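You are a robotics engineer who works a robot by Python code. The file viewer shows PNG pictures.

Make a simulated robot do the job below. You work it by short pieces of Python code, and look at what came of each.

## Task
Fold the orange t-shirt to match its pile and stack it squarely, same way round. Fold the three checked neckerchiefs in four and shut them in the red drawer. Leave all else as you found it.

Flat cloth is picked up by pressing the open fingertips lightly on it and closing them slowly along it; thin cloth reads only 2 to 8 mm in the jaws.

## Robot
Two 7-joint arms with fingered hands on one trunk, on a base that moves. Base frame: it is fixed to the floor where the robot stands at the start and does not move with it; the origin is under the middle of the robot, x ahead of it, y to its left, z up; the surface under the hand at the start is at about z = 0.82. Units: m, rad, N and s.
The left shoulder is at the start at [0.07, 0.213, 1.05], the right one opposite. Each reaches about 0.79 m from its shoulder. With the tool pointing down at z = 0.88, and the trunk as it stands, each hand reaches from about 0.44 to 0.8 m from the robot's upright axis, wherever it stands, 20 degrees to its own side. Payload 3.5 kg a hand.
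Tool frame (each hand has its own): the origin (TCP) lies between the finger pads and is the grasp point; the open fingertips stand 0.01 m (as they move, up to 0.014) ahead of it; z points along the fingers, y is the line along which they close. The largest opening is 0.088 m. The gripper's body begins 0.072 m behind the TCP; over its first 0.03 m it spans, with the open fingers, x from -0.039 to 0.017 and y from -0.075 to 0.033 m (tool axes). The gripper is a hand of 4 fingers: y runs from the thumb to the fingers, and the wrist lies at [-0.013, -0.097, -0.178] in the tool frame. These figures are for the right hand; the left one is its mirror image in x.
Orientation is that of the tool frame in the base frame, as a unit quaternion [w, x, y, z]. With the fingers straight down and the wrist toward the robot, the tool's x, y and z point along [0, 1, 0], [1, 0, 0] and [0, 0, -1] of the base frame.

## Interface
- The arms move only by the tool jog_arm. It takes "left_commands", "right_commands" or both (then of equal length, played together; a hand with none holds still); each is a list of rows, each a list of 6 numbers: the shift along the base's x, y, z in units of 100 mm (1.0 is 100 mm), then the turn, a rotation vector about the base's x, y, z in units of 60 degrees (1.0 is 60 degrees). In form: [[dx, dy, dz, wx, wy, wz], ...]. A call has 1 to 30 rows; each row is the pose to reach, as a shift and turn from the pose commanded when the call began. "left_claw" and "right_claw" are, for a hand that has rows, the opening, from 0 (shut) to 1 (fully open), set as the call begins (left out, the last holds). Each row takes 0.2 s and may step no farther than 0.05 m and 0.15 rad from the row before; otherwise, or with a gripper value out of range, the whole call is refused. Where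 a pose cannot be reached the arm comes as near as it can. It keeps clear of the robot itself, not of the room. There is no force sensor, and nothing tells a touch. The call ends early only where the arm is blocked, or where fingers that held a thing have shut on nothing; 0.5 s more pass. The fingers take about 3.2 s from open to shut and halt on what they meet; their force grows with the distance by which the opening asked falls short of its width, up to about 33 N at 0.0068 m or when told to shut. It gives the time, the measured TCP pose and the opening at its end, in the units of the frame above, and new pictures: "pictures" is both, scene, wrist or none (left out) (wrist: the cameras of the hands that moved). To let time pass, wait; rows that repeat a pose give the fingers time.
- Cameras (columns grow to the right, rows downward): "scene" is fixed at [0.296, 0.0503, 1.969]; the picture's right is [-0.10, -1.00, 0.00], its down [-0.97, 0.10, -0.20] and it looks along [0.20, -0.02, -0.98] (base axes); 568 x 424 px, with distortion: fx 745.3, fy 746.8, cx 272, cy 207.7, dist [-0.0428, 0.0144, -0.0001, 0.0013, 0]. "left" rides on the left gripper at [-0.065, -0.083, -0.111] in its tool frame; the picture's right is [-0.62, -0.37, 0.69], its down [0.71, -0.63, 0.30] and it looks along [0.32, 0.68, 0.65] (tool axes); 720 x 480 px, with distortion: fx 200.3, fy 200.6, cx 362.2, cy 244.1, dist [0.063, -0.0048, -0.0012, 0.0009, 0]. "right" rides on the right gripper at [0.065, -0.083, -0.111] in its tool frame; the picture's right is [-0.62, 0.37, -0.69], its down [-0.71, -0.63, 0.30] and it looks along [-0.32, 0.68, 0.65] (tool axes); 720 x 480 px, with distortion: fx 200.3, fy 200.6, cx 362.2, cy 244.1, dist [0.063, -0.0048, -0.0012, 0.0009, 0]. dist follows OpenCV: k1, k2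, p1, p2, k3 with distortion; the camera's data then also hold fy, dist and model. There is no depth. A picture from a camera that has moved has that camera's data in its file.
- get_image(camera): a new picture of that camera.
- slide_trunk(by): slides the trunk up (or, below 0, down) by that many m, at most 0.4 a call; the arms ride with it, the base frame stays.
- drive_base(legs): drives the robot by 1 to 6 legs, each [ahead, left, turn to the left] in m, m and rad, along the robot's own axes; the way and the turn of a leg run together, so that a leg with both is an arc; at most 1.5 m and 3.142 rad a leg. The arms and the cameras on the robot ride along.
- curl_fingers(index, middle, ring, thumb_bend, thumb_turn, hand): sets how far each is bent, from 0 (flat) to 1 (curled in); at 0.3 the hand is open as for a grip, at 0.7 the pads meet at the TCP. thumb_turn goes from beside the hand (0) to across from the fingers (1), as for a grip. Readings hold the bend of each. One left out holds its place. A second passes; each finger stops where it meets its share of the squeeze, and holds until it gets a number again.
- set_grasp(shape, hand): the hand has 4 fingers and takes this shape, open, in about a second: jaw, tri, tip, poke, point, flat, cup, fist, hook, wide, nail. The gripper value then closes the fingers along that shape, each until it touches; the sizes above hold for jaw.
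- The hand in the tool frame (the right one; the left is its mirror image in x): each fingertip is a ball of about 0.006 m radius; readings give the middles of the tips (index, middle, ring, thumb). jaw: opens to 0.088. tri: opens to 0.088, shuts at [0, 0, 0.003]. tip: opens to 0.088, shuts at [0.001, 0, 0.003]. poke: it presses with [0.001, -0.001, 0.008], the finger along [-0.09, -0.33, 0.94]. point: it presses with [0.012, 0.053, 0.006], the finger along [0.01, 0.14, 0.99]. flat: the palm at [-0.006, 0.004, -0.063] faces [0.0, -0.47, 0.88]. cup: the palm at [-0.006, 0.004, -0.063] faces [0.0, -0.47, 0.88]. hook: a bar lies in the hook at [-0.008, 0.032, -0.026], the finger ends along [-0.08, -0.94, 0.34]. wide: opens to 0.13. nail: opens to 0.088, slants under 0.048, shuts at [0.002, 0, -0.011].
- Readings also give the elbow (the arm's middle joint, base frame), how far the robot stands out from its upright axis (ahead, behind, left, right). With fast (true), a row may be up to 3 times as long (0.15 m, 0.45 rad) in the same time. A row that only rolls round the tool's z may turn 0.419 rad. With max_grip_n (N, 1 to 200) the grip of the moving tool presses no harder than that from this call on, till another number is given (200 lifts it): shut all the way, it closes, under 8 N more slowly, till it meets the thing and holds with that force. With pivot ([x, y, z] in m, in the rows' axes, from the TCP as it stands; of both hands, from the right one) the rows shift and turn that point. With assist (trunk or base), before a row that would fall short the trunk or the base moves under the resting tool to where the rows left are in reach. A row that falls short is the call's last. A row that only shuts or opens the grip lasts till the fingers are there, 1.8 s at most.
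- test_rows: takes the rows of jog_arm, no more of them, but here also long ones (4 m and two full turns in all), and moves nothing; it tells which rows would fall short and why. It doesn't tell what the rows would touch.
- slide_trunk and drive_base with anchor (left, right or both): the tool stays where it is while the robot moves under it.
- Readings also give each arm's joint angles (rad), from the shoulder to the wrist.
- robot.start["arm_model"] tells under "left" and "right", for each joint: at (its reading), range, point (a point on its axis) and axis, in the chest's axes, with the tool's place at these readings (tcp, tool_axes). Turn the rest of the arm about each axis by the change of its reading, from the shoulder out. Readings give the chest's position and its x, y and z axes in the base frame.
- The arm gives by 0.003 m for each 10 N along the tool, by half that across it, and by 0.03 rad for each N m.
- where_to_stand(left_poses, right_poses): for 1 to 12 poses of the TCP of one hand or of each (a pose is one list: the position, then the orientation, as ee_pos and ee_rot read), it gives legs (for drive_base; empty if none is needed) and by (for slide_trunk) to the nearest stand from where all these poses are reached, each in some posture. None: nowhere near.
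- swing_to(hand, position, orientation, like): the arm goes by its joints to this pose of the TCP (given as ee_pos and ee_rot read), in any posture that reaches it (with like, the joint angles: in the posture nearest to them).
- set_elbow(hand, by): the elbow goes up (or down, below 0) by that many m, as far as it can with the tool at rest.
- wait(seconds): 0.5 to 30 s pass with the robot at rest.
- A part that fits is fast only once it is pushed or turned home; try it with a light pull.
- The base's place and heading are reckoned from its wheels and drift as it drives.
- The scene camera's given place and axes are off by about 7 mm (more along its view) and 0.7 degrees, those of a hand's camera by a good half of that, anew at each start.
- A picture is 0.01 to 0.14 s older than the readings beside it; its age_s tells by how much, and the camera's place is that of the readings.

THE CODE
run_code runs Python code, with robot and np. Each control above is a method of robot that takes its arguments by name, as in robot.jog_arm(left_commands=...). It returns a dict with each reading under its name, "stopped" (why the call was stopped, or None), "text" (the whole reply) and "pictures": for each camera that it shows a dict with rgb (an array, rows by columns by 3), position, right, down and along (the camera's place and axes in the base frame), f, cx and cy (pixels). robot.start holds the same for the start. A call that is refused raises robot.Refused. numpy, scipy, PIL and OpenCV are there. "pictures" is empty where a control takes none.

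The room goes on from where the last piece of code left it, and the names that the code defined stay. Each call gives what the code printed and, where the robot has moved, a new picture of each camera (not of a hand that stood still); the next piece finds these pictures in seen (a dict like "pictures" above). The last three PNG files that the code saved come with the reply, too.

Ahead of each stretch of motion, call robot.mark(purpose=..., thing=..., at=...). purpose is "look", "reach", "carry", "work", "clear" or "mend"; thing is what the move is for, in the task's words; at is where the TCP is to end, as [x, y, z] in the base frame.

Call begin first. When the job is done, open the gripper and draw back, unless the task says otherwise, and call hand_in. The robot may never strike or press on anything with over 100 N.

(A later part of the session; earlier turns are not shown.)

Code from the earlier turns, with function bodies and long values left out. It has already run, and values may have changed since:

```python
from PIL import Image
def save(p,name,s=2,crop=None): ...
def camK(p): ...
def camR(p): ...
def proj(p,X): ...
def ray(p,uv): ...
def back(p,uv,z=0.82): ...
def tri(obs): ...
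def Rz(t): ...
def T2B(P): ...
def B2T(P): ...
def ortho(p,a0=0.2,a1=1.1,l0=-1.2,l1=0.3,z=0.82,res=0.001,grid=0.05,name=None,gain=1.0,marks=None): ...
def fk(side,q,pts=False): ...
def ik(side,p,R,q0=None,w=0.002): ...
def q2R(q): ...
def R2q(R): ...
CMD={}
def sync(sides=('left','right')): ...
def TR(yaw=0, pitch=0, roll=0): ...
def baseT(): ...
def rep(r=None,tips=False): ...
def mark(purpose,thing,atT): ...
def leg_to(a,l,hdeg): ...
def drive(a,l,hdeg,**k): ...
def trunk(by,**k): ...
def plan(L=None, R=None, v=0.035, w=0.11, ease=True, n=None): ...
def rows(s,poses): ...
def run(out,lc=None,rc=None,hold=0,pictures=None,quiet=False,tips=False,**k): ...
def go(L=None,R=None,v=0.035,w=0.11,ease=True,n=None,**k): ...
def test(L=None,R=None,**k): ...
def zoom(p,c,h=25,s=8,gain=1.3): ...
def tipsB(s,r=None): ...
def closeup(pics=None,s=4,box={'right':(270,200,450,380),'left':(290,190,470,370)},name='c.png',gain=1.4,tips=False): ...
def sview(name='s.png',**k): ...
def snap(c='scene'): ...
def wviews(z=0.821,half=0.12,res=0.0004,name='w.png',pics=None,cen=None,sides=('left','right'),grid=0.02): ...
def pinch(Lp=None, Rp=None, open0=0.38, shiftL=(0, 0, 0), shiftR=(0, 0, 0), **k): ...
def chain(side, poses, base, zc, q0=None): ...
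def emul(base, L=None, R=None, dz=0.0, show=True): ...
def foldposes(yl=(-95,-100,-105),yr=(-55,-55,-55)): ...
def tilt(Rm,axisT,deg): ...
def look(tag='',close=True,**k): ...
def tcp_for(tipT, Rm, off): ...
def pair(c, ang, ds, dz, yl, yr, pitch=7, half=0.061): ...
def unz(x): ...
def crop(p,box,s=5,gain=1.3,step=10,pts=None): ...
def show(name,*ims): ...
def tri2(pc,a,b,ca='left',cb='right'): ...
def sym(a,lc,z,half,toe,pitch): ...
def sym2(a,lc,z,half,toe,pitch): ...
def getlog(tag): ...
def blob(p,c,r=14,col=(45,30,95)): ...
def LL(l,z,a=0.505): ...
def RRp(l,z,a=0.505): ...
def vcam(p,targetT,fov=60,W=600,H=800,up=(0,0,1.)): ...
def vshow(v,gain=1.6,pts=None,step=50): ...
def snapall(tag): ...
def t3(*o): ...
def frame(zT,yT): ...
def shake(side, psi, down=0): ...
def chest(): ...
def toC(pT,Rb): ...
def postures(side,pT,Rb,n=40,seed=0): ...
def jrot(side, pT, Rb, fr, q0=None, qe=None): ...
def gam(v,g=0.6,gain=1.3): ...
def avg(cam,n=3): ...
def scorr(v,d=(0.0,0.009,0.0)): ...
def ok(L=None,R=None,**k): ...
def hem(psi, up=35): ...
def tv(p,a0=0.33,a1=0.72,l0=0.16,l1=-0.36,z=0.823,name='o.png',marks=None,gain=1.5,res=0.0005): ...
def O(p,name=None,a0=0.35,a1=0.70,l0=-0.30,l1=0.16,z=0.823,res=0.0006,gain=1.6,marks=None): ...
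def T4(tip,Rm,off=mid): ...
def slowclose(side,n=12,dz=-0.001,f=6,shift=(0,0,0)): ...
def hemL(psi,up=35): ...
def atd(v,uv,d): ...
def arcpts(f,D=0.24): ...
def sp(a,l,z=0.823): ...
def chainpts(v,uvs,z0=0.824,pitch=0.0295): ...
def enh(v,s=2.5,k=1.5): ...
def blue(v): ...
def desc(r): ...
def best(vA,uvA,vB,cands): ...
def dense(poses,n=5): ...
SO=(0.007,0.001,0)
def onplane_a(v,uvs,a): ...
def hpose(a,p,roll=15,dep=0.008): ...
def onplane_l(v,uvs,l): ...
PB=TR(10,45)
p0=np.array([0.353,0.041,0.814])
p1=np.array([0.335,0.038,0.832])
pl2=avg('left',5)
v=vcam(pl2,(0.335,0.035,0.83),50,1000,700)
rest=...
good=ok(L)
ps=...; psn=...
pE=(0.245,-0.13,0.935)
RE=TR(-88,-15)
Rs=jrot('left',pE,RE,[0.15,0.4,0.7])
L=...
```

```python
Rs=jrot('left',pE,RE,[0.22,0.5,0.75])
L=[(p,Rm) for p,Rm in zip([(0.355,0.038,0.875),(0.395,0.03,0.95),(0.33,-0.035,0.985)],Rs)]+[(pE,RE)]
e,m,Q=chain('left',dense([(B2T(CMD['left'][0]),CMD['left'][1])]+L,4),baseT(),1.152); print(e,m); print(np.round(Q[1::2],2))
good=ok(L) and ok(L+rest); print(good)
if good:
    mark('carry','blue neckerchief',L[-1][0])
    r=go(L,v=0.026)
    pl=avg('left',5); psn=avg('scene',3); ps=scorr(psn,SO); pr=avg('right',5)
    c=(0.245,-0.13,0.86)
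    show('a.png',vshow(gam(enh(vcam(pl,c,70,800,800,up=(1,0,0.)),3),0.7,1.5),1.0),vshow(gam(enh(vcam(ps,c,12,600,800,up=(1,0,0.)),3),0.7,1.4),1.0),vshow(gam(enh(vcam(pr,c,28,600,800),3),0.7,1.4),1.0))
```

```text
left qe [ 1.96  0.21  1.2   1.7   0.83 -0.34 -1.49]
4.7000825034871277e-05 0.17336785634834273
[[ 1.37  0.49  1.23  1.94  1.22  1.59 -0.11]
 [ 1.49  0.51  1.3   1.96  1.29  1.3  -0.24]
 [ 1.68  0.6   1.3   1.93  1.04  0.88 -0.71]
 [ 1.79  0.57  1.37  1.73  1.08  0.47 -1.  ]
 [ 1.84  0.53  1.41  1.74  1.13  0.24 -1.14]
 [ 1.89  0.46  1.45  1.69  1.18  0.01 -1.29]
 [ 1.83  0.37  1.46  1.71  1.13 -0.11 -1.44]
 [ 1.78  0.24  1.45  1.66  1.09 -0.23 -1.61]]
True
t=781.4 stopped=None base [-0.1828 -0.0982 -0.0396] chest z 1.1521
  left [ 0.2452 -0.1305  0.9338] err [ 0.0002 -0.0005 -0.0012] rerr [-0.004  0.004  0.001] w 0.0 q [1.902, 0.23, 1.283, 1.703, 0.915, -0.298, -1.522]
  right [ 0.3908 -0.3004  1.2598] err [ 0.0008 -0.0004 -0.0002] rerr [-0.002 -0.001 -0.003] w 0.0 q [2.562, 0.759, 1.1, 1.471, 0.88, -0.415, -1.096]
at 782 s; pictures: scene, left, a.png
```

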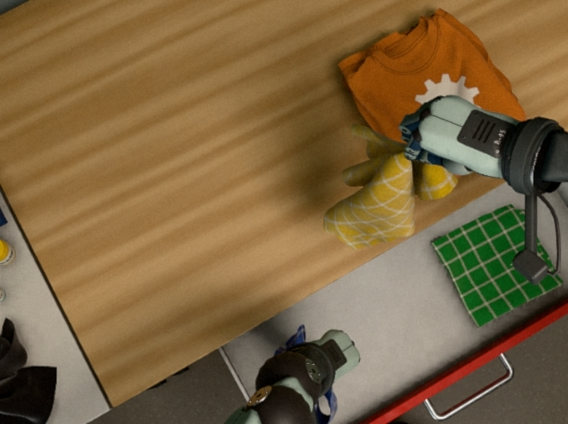

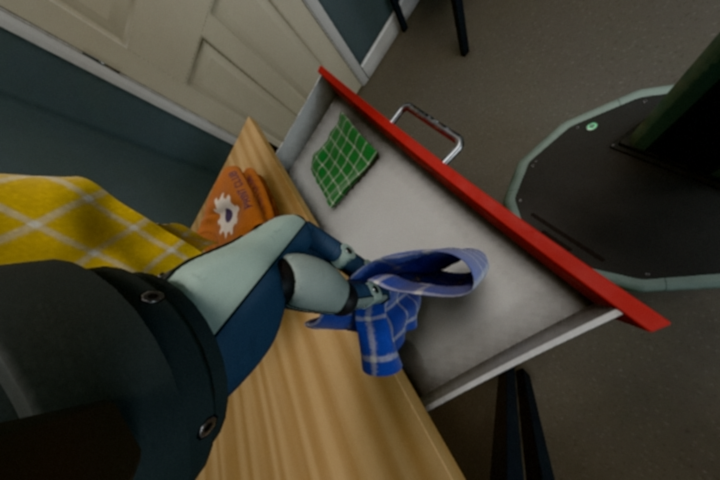

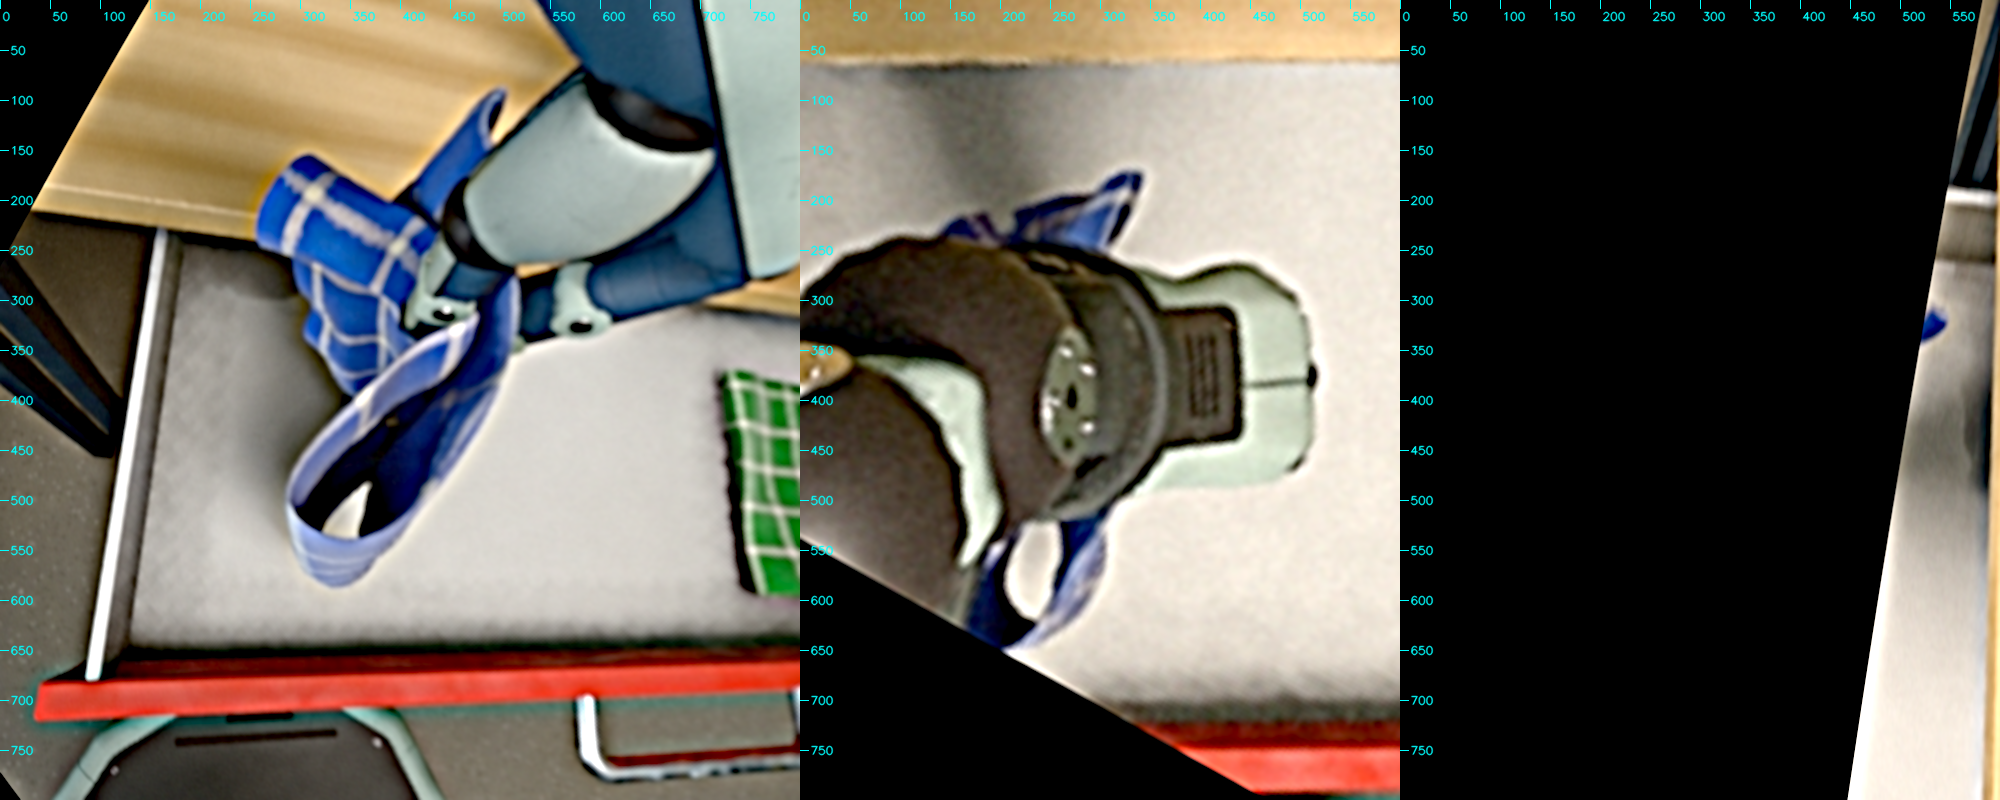

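```python
L=[((0.247,-0.135,0.897),TR(-88,-20)),((0.247,-0.17,0.879),TR(-88,-21)),((0.247,-0.215,0.855),TR(-88,-19)),((0.247,-0.265,0.815),TR(-88,-12,3)),((0.247,-0.31,0.785),TR(-88,-2,5)),((0.247,-0.352,0.764),TR(-88,6,6))]
good=ok(L); print(good)
if good:
    mark('carry','blue neckerchief',L[-1][0])
    r=go(L,v=0.021)
    psn=avg('scene',3); ps=scorr(psn,SO); pl=avg('left',4)
    k=dict(a0=0.10,a1=0.38,l0=-0.46,l1=-0.14,z=0.746,res=0.0005)
    show('a.png',O(gam(pl,0.7,1.5),None,gain=1.0,**k),O(ps,None,gain=1.4,**k))
```

```text
True
t=786.0 stopped=None base [-0.1828 -0.0982 -0.0396] chest z 1.1506
  left [ 0.2479 -0.3521  0.7638] err [ 0.0009 -0.0001 -0.0002] rerr [0.003 0.001 0.001] w 0.0 q [1.356, -0.304, 1.108, 1.0, 0.37, -0.058, -1.74]
  right [ 0.3907 -0.3006  1.2597] err [ 0.0007 -0.0006 -0.0003] rerr [-0.002 -0.001 -0.003] w 0.0 q [2.564, 0.756, 1.101, 1.466, 0.881, -0.419, -1.096]
at 786 s; pictures: scene, left, a.png
```

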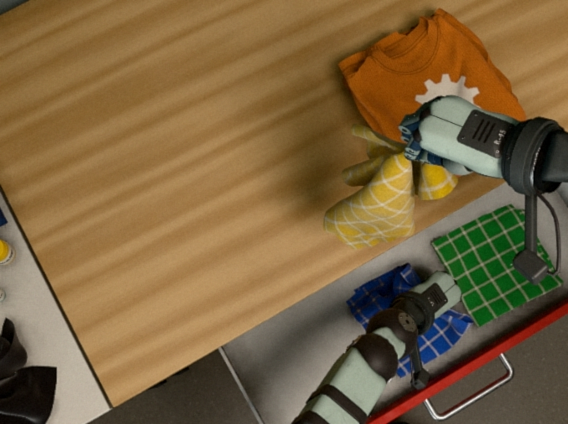

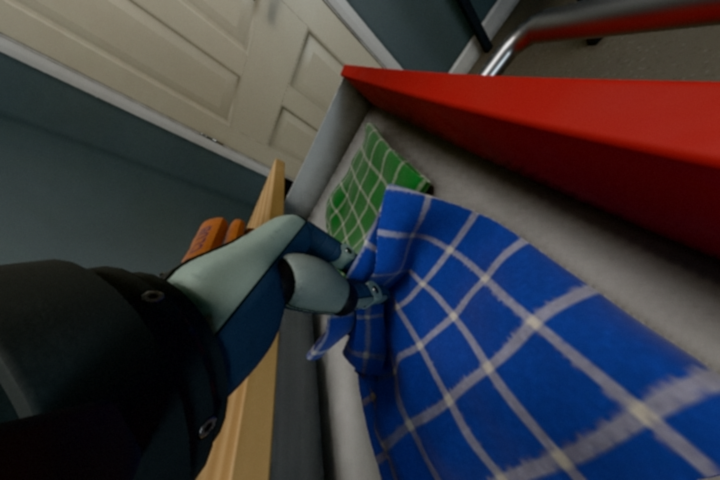

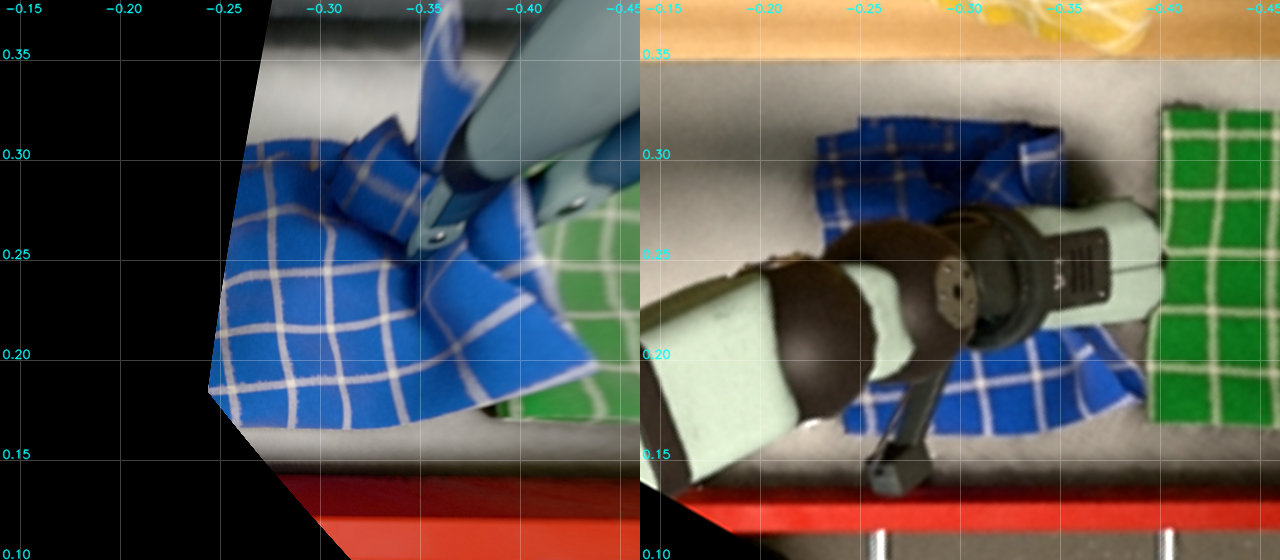

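```python
R1=TR(-88,8,6)
L1=[((0.247,-0.374,0.768),R1)]
L2=[((0.25,-0.385,0.80),TR(-88,10,6)),((0.255,-0.33,0.85),TR(-88,12,5))]
print(ok(L1+L2))
mark('clear','blue neckerchief',L2[-1][0])
r=go(L1,n=7,ease=False,lc=0.4,quiet=True)
r=go(L2,v=0.02)
psn=avg('scene',3); ps=scorr(psn,SO); pl=avg('left',4)
k=dict(a0=0.10,a1=0.38,l0=-0.46,l1=-0.14,z=0.746,res=0.0005)
show('a.png',O(gam(pl,0.7,1.5),None,gain=1.0,**k),O(ps,None,gain=1.4,**k))
```

```text
True
t=789.7 stopped=None base [-0.1828 -0.0982 -0.0396] chest z 1.152
  left [ 0.2556 -0.3303  0.8504] err [ 0.0006 -0.0003  0.0004] rerr [ 0.001  0.005 -0.003] w 0.0351 q [1.511, -0.093, 1.237, 1.314, 0.379, -0.035, -1.682]
  right [ 0.3908 -0.3009  1.2595] err [ 0.0008 -0.0009 -0.0005] rerr [-0.002 -0.001 -0.003] w 0.0 q [2.562, 0.759, 1.101, 1.471, 0.88, -0.415, -1.096]
at 790 s; pictures: scene, left, a.png
```

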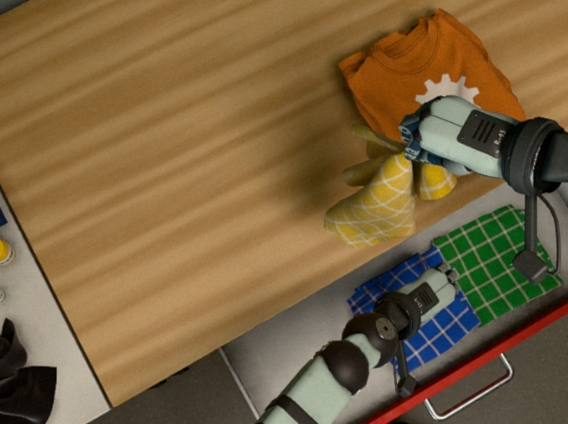

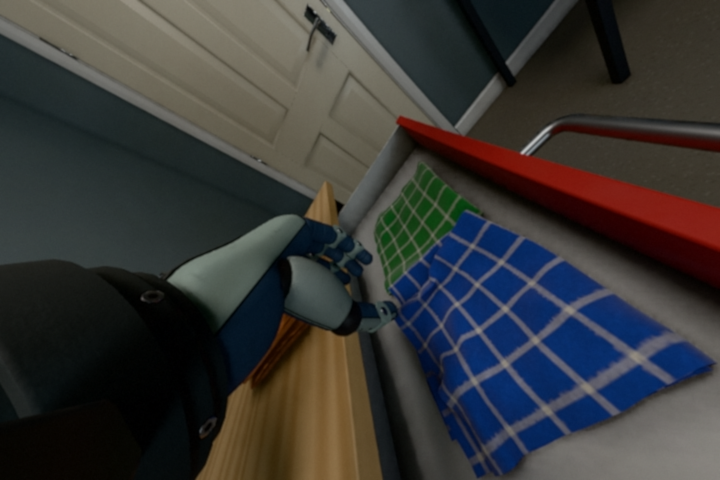

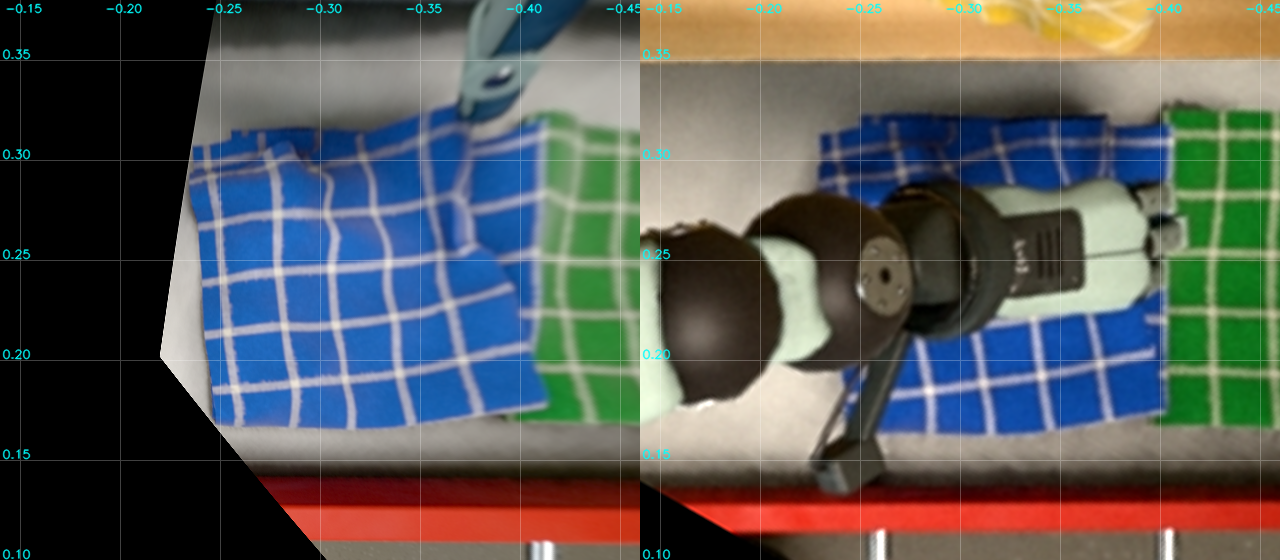

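```python
pL=(0.27,-0.13,0.99); RL=hemL(-50,40)
Rs=jrot('left',pL,RL,[0.2,0.45,0.7])
for Rm in Rs: print(np.round(B2T(Rm[:,2]),2),np.round(B2T(Rm[:,1]),2))
L=[((0.245,-0.25,0.90),Rs[0]),((0.24,-0.17,0.96),Rs[1]),((0.25,-0.12,1.0),Rs[2])]
good=ok(L); print(good)
if good:
    mark('reach','yellow neckerchief',L[-1][0])
    r=go(L,v=0.03,lc=0.38)
    pl=avg('left',6); psn=avg('scene',5); ps=scorr(psn,SO); pr=avg('right',6)
    c=(0.39,-0.30,1.08)
    vl=vcam(pl,c,62,700,1000); vr=vcam(pr,c,55,700,1000,up=(1,0,0.)); vs=vcam(ps,c,14,700,1000,up=(1,0,0.))
    show('a.png',vshow(gam(enh(vl,3),0.8,1.4),1.0),vshow(gam(enh(vr,3),0.8,1.3),1.0),vshow(gam(enh(vs,3),0.8,1.3),1.0))
    show('b.png',O(ps,None,0.10,0.38,-0.60,-0.14,z=0.746,res=0.0005,gain=1.4))
```

```text
left qe [ 0.54  0.71  1.87  2.13 -0.34  0.24  0.66]
[-0.31 -0.51 -0.8 ] [ 0.51 -0.8   0.31]
[-0.46 -0.85 -0.25] [ 0.88 -0.47 -0.01]
[-0.14 -0.93  0.34] [ 0.81 -0.31 -0.51]
True
t=796.7 stopped=None base [-0.1828 -0.0982 -0.0396] chest z 1.1514
  left [ 0.251  -0.1194  0.9996] err [ 0.001   0.0006 -0.0004] rerr [ 0.004 -0.001  0.004] w 0.0338 q [0.801, 0.894, 1.862, 2.072, 0.002, -0.065, 0.084]
  right [ 0.3908 -0.2995  1.2597] err [ 0.0008  0.0005 -0.0003] rerr [-0.002 -0.001 -0.003] w 0.0 q [2.562, 0.757, 1.1, 1.468, 0.88, -0.417, -1.098]
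at 797 s; pictures: scene, left, b.png
```

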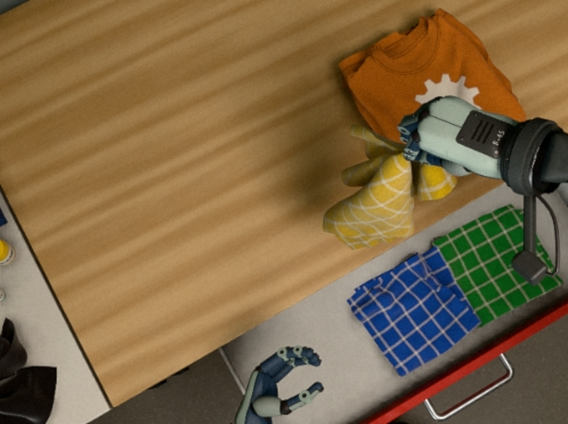

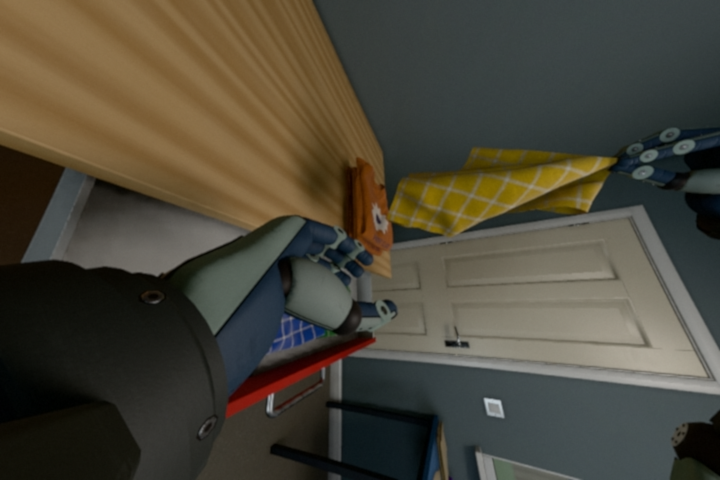

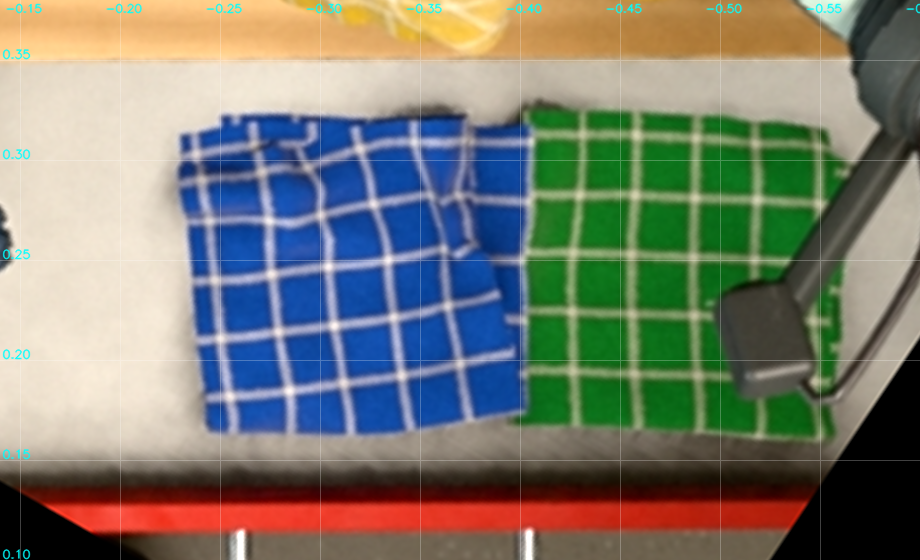

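```python
import inspect
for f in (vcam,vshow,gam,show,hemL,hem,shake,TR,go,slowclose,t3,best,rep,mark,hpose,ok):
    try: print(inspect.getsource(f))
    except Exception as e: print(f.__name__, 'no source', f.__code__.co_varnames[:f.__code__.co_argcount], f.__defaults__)
print(type(vl), getattr(vl,'keys',lambda:None)())
```

```text
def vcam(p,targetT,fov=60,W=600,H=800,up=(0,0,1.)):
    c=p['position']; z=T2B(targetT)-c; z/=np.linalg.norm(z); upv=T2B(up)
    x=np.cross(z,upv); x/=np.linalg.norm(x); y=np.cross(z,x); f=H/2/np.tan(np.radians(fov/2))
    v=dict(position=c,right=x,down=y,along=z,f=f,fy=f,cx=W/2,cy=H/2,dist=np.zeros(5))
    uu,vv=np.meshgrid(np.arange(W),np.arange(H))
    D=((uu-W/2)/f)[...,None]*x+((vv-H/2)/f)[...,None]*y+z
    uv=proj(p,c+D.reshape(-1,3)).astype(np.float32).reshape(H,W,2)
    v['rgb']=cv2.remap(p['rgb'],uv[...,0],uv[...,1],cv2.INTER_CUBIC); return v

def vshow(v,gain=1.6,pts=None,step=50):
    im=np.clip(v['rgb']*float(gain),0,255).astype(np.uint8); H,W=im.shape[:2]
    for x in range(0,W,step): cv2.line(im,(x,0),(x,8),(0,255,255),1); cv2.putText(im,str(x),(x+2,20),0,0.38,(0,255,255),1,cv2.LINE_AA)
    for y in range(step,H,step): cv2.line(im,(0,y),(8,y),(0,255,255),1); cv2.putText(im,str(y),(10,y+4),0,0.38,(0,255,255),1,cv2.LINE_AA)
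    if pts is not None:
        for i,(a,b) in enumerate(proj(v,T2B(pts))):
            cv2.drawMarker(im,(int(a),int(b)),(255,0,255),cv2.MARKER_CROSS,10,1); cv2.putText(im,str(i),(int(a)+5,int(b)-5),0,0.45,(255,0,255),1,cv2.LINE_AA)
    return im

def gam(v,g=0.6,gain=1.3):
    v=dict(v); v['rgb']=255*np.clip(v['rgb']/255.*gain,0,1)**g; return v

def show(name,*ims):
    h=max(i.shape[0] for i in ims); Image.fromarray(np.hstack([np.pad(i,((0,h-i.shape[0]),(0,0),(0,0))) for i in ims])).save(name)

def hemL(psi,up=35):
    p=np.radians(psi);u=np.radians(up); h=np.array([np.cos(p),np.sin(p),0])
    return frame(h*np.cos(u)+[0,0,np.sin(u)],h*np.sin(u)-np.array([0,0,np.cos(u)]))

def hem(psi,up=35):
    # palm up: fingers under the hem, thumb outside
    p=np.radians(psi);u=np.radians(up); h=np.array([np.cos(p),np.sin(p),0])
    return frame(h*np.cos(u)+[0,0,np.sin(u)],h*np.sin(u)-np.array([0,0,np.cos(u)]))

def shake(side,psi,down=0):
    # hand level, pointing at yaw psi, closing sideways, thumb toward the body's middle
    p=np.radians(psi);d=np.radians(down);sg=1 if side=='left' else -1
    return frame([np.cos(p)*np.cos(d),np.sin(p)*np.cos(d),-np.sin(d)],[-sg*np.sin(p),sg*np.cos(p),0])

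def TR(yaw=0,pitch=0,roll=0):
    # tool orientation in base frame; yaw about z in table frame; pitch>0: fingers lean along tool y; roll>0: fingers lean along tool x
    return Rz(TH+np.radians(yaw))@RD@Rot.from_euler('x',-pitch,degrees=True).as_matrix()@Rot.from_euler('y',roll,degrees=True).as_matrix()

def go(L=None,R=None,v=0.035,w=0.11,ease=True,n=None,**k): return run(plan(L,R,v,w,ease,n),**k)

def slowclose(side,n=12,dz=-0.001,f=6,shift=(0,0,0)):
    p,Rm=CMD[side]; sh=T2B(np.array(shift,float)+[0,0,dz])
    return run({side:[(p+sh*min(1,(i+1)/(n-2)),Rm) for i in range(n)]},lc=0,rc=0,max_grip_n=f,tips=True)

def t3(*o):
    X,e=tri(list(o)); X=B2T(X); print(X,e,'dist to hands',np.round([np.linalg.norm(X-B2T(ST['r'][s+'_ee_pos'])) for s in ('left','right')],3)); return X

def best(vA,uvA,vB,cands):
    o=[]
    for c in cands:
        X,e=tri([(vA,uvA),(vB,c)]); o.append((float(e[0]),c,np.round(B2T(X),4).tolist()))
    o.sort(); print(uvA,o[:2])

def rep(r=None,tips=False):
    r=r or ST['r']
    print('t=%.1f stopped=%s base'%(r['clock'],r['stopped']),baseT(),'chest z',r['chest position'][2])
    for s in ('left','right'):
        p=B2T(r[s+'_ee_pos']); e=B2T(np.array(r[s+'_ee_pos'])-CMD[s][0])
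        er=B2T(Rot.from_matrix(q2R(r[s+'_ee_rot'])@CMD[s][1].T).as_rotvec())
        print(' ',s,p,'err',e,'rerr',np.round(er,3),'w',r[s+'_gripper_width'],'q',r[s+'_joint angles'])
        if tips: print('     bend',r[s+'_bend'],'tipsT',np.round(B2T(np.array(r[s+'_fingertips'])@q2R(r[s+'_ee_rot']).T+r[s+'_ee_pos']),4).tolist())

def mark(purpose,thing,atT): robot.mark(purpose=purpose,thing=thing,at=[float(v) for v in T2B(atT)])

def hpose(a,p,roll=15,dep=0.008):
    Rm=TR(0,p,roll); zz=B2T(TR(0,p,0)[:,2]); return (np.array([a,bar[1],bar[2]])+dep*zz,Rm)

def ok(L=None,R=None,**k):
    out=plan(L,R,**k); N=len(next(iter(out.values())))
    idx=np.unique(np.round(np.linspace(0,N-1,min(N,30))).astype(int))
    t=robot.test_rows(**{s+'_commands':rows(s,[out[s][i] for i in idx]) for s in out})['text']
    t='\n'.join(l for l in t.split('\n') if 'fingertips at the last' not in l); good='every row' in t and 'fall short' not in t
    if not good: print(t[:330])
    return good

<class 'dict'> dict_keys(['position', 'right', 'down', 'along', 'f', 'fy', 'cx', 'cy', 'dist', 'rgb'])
at 797 s; pictures: none, as the robot has not moved
```

```python
show('a.png',vshow(gam(vl),1),vshow(gam(vr),1),vshow(gam(vs),1))
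show('b.png',pl['rgb'],pr['rgb'])
Image.fromarray(ps['rgb']).resize((1136,848),Image.LANCZOS).save('c.png')
rep(tips=True)
```

```text
Traceback (most recent call last):
  File "code244", line 3, in <module>
    show('b.png',pl['rgb'],pr['rgb'])
    ~~~~^^^^^^^^^^^^^^^^^^^^^^^^^^^^^
  File "code44", line 16, in show
    h=max(i.shape[0] for i in ims); Image.fromarray(np.hstack([np.pad(i,((0,h-i.shape[0]),(0,0),(0,0))) for i in ims])).save(name)
                                    ~~~~~~~~~~~~~~~^^^^^^^^^^^^^^^^^^^^^^^^^^^^^^^^^^^^^^^^^^^^^^^^^^^^^^^^^^^^^^^^^^^^
TypeError: Cannot handle this data type: (1, 1, 3), <f4
at 797 s; pictures: none, as the robot has not moved
```

```python
u8=lambda x:np.clip(x,0,255).astype(np.uint8)
show('a.png',vshow(gam(vl),1),vshow(gam(vr),1),vshow(gam(vs),1))
show('b.png',u8(pl['rgb']),u8(pr['rgb']))
Image.fromarray(u8(ps['rgb'])).resize((1136,848),Image.LANCZOS).save('c.png')
rep(tips=True)
```

```text
t=796.7 stopped=None base [-0.1828 -0.0982 -0.0396] chest z 1.1514
  left [ 0.251  -0.1194  0.9996] err [ 0.001   0.0006 -0.0004] rerr [ 0.004 -0.001  0.004] w 0.0338 q [0.801, 0.894, 1.862, 2.072, 0.002, -0.065, 0.084]
     bend [0.55, 0.55, 0.54, 0.55, 1.0] tipsT [[0.2725, -0.1277, 0.9931], [0.2638, -0.1307, 0.9817], [0.2565, -0.1307, 0.9696], [0.2324, -0.1159, 1.0121]]
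  right [ 0.3908 -0.2995  1.2597] err [ 0.0008  0.0005 -0.0003] rerr [-0.002 -0.001 -0.003] w 0.0 q [2.562, 0.757, 1.1, 1.468, 0.88, -0.417, -1.098]
     bend [0.71, 0.71, 0.72, 0.7, 1.0] tipsT [[0.3895, -0.2952, 1.2572], [0.3971, -0.3061, 1.2557], [0.4008, -0.3208, 1.259], [0.388, -0.302, 1.2555]]
at 797 s; pictures: b.png, c.png
```

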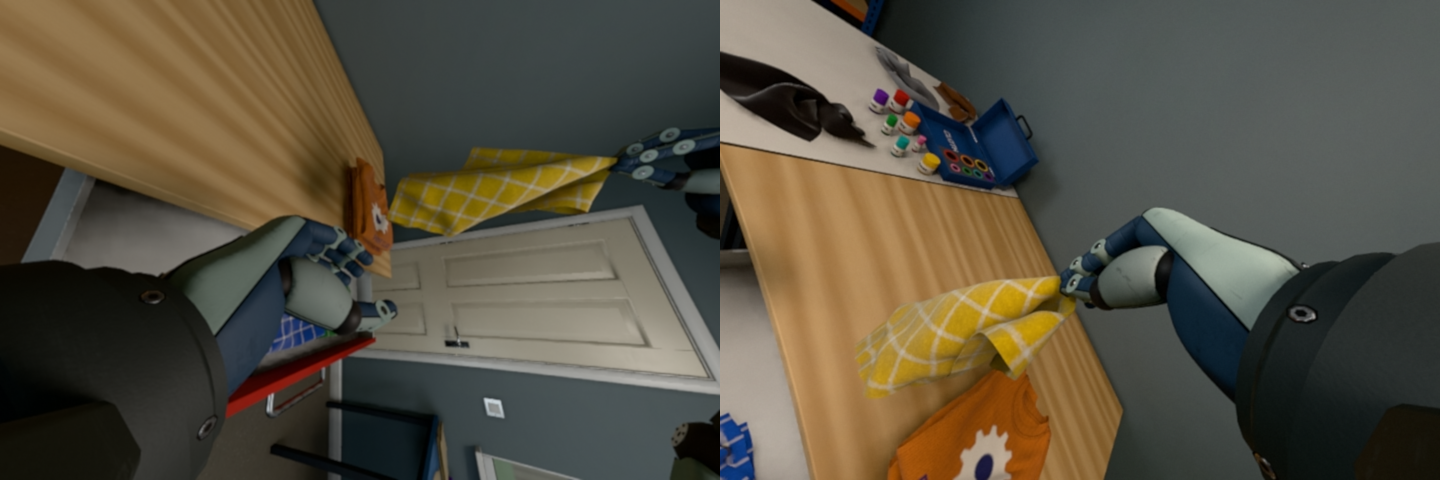

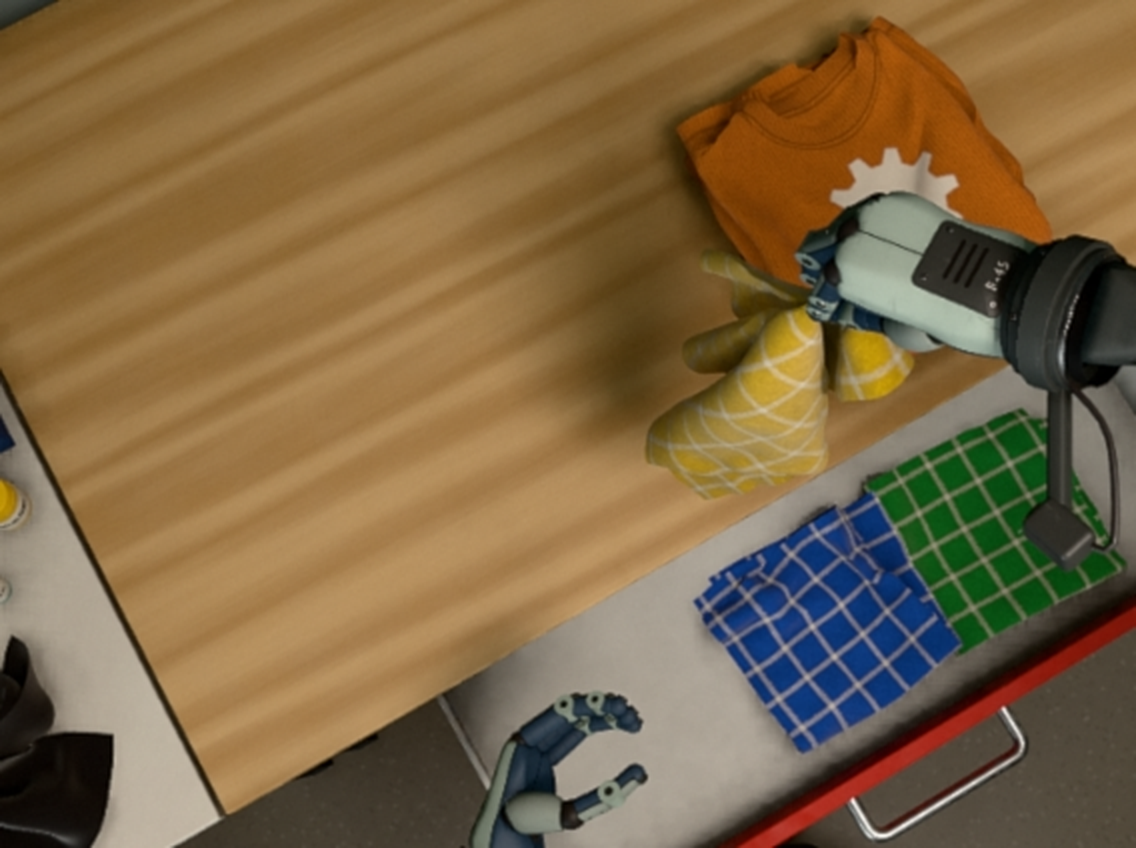

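View a.png

```text
The path a.png is not an absolute path, it should start with `/`. Maybe you meant /a.png?
```

```python
import os
print(os.getcwd())
vl=vcam(pl,(0.39,-0.29,1.11),62,700,900); vr=vcam(pr,(0.39,-0.29,1.10),55,700,900)
sc=scorr(ps,SO)
vs=vcam(sc,(0.39,-0.29,1.1),16,900,900,up=(1,0,0))
show('d.png',vshow(gam(vl),1),vshow(gam(vr),1))
show('e.png',vshow(gam(vs),1))
for p in (pl,pr,sc): print(B2T(p['position']))
```

```text
/workdir/runs/start0
[0.2358 0.0227 1.0552]
[ 0.2591 -0.2996  1.3408]
[ 0.2771 -0.0755  1.969 ]
at 797 s; pictures: d.png, e.png
```

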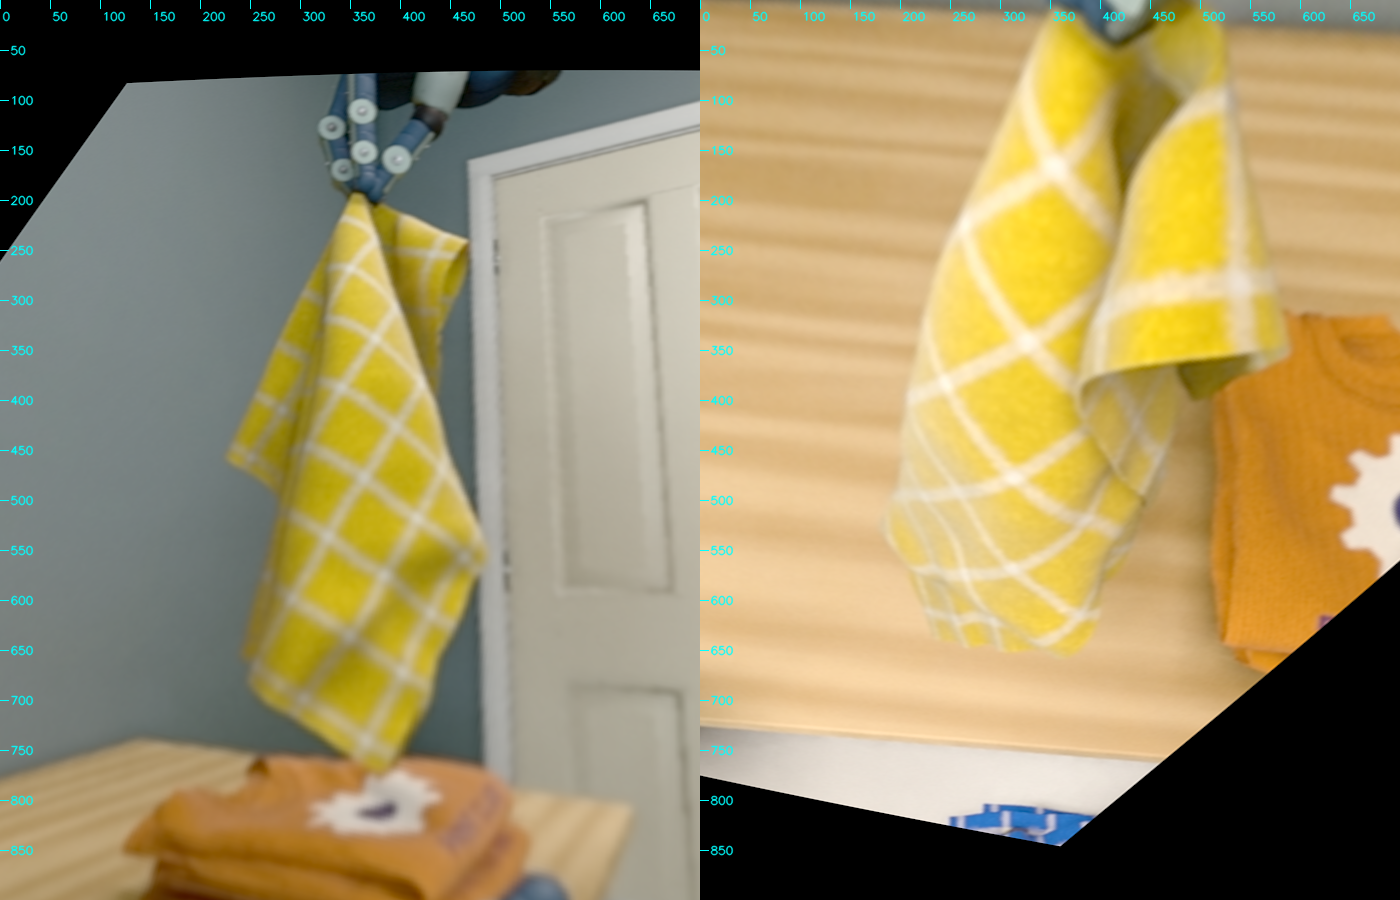

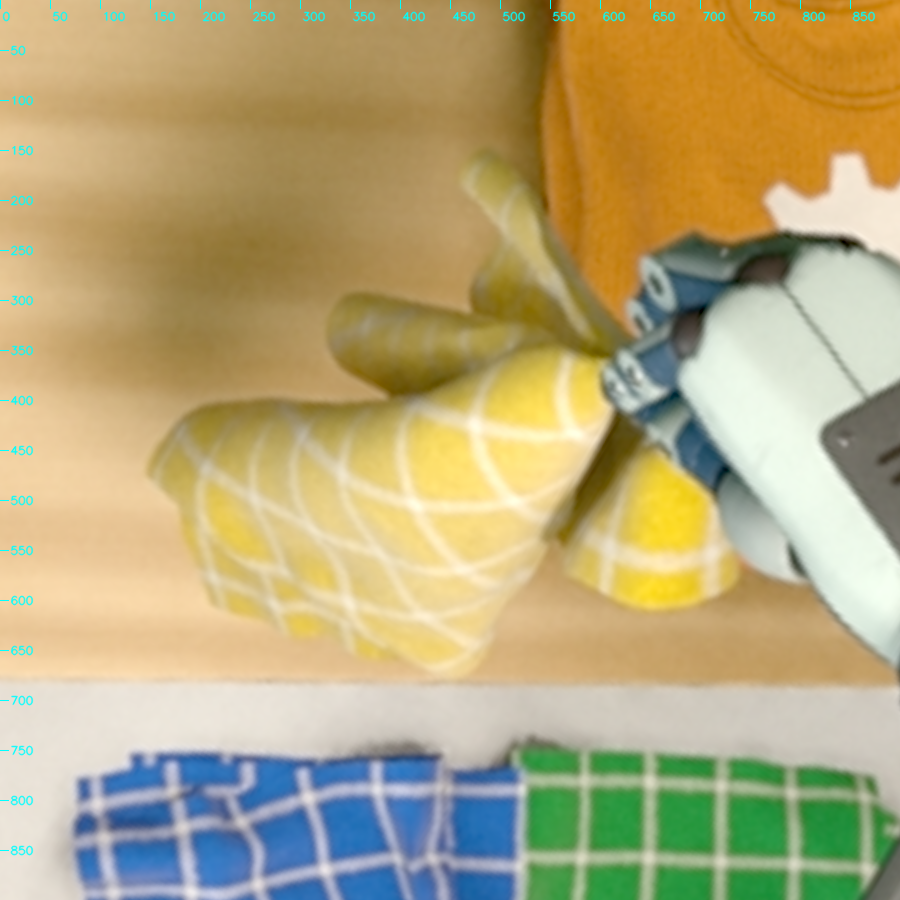

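```python
import linecache
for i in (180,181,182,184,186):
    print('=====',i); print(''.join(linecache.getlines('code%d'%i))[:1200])
vl=vcam(pl,(0.36,-0.25,1.03),32,700,800); vr=vcam(pr,(0.36,-0.25,1.03),26,700,800); vs=vcam(ps,(0.36,-0.25,1.03),9,700,800,up=(1,0,0))
show('d.png',vshow(gam(enh(vl,3),0.8,1.4),1),vshow(gam(enh(vr,3),0.8,1.3),1),vshow(gam(enh(vs,3),0.8,1.3),1))
```

```text
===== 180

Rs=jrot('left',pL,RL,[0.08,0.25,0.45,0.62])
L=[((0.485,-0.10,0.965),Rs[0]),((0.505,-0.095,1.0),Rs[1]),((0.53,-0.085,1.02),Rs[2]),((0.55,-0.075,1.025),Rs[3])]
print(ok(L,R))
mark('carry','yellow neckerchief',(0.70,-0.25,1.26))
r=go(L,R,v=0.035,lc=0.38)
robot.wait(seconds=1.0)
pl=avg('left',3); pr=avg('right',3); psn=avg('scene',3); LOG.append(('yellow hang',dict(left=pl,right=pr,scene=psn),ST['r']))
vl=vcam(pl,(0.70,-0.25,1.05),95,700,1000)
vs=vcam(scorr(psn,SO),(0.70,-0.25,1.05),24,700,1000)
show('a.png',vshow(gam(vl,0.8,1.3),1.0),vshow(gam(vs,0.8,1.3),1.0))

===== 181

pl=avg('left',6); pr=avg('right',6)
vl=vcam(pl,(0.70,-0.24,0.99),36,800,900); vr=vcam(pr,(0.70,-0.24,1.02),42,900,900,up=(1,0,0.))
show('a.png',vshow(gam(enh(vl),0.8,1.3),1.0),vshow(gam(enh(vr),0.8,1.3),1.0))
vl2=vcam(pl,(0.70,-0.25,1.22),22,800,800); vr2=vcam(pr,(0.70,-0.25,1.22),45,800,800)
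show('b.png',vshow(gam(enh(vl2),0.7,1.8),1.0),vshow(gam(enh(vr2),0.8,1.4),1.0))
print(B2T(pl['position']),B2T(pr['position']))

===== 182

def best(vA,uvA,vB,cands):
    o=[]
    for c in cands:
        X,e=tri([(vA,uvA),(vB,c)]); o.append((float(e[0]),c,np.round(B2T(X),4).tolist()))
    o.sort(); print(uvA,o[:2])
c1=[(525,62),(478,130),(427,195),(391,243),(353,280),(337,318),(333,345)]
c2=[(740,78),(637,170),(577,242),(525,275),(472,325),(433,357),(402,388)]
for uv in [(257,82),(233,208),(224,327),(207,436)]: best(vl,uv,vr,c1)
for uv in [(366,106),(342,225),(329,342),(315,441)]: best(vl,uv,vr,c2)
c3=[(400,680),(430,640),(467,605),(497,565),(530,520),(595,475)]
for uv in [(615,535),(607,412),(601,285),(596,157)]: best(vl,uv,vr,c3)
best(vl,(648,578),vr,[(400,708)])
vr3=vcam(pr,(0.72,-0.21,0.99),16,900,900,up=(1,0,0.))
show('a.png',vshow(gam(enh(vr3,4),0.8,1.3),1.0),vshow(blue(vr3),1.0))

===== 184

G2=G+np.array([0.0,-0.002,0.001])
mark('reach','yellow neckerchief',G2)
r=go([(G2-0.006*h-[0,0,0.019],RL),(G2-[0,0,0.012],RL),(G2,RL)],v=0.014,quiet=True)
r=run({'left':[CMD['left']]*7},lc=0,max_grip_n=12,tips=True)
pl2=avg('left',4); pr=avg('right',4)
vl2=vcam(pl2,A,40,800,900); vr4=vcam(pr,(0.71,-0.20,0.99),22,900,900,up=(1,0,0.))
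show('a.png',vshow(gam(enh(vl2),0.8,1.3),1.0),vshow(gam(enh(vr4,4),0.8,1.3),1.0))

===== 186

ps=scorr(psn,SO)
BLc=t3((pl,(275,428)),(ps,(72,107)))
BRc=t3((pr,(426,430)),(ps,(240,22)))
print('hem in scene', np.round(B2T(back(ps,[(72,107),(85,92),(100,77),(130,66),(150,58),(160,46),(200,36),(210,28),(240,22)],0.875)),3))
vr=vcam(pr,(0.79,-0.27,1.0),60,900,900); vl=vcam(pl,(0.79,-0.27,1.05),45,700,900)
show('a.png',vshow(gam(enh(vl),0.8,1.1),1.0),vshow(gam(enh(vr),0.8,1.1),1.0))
at 797 s; pictures: none, as the robot has not moved
```

```python
show('d.png',vshow(gam(enh(vl,3),0.8,1.4),1),vshow(gam(enh(vr,3),0.8,1.3),1))
show('e.png',vshow(gam(enh(vs,3),0.8,1.3),1))
```

```text
at 797 s; pictures: d.png, e.png
```

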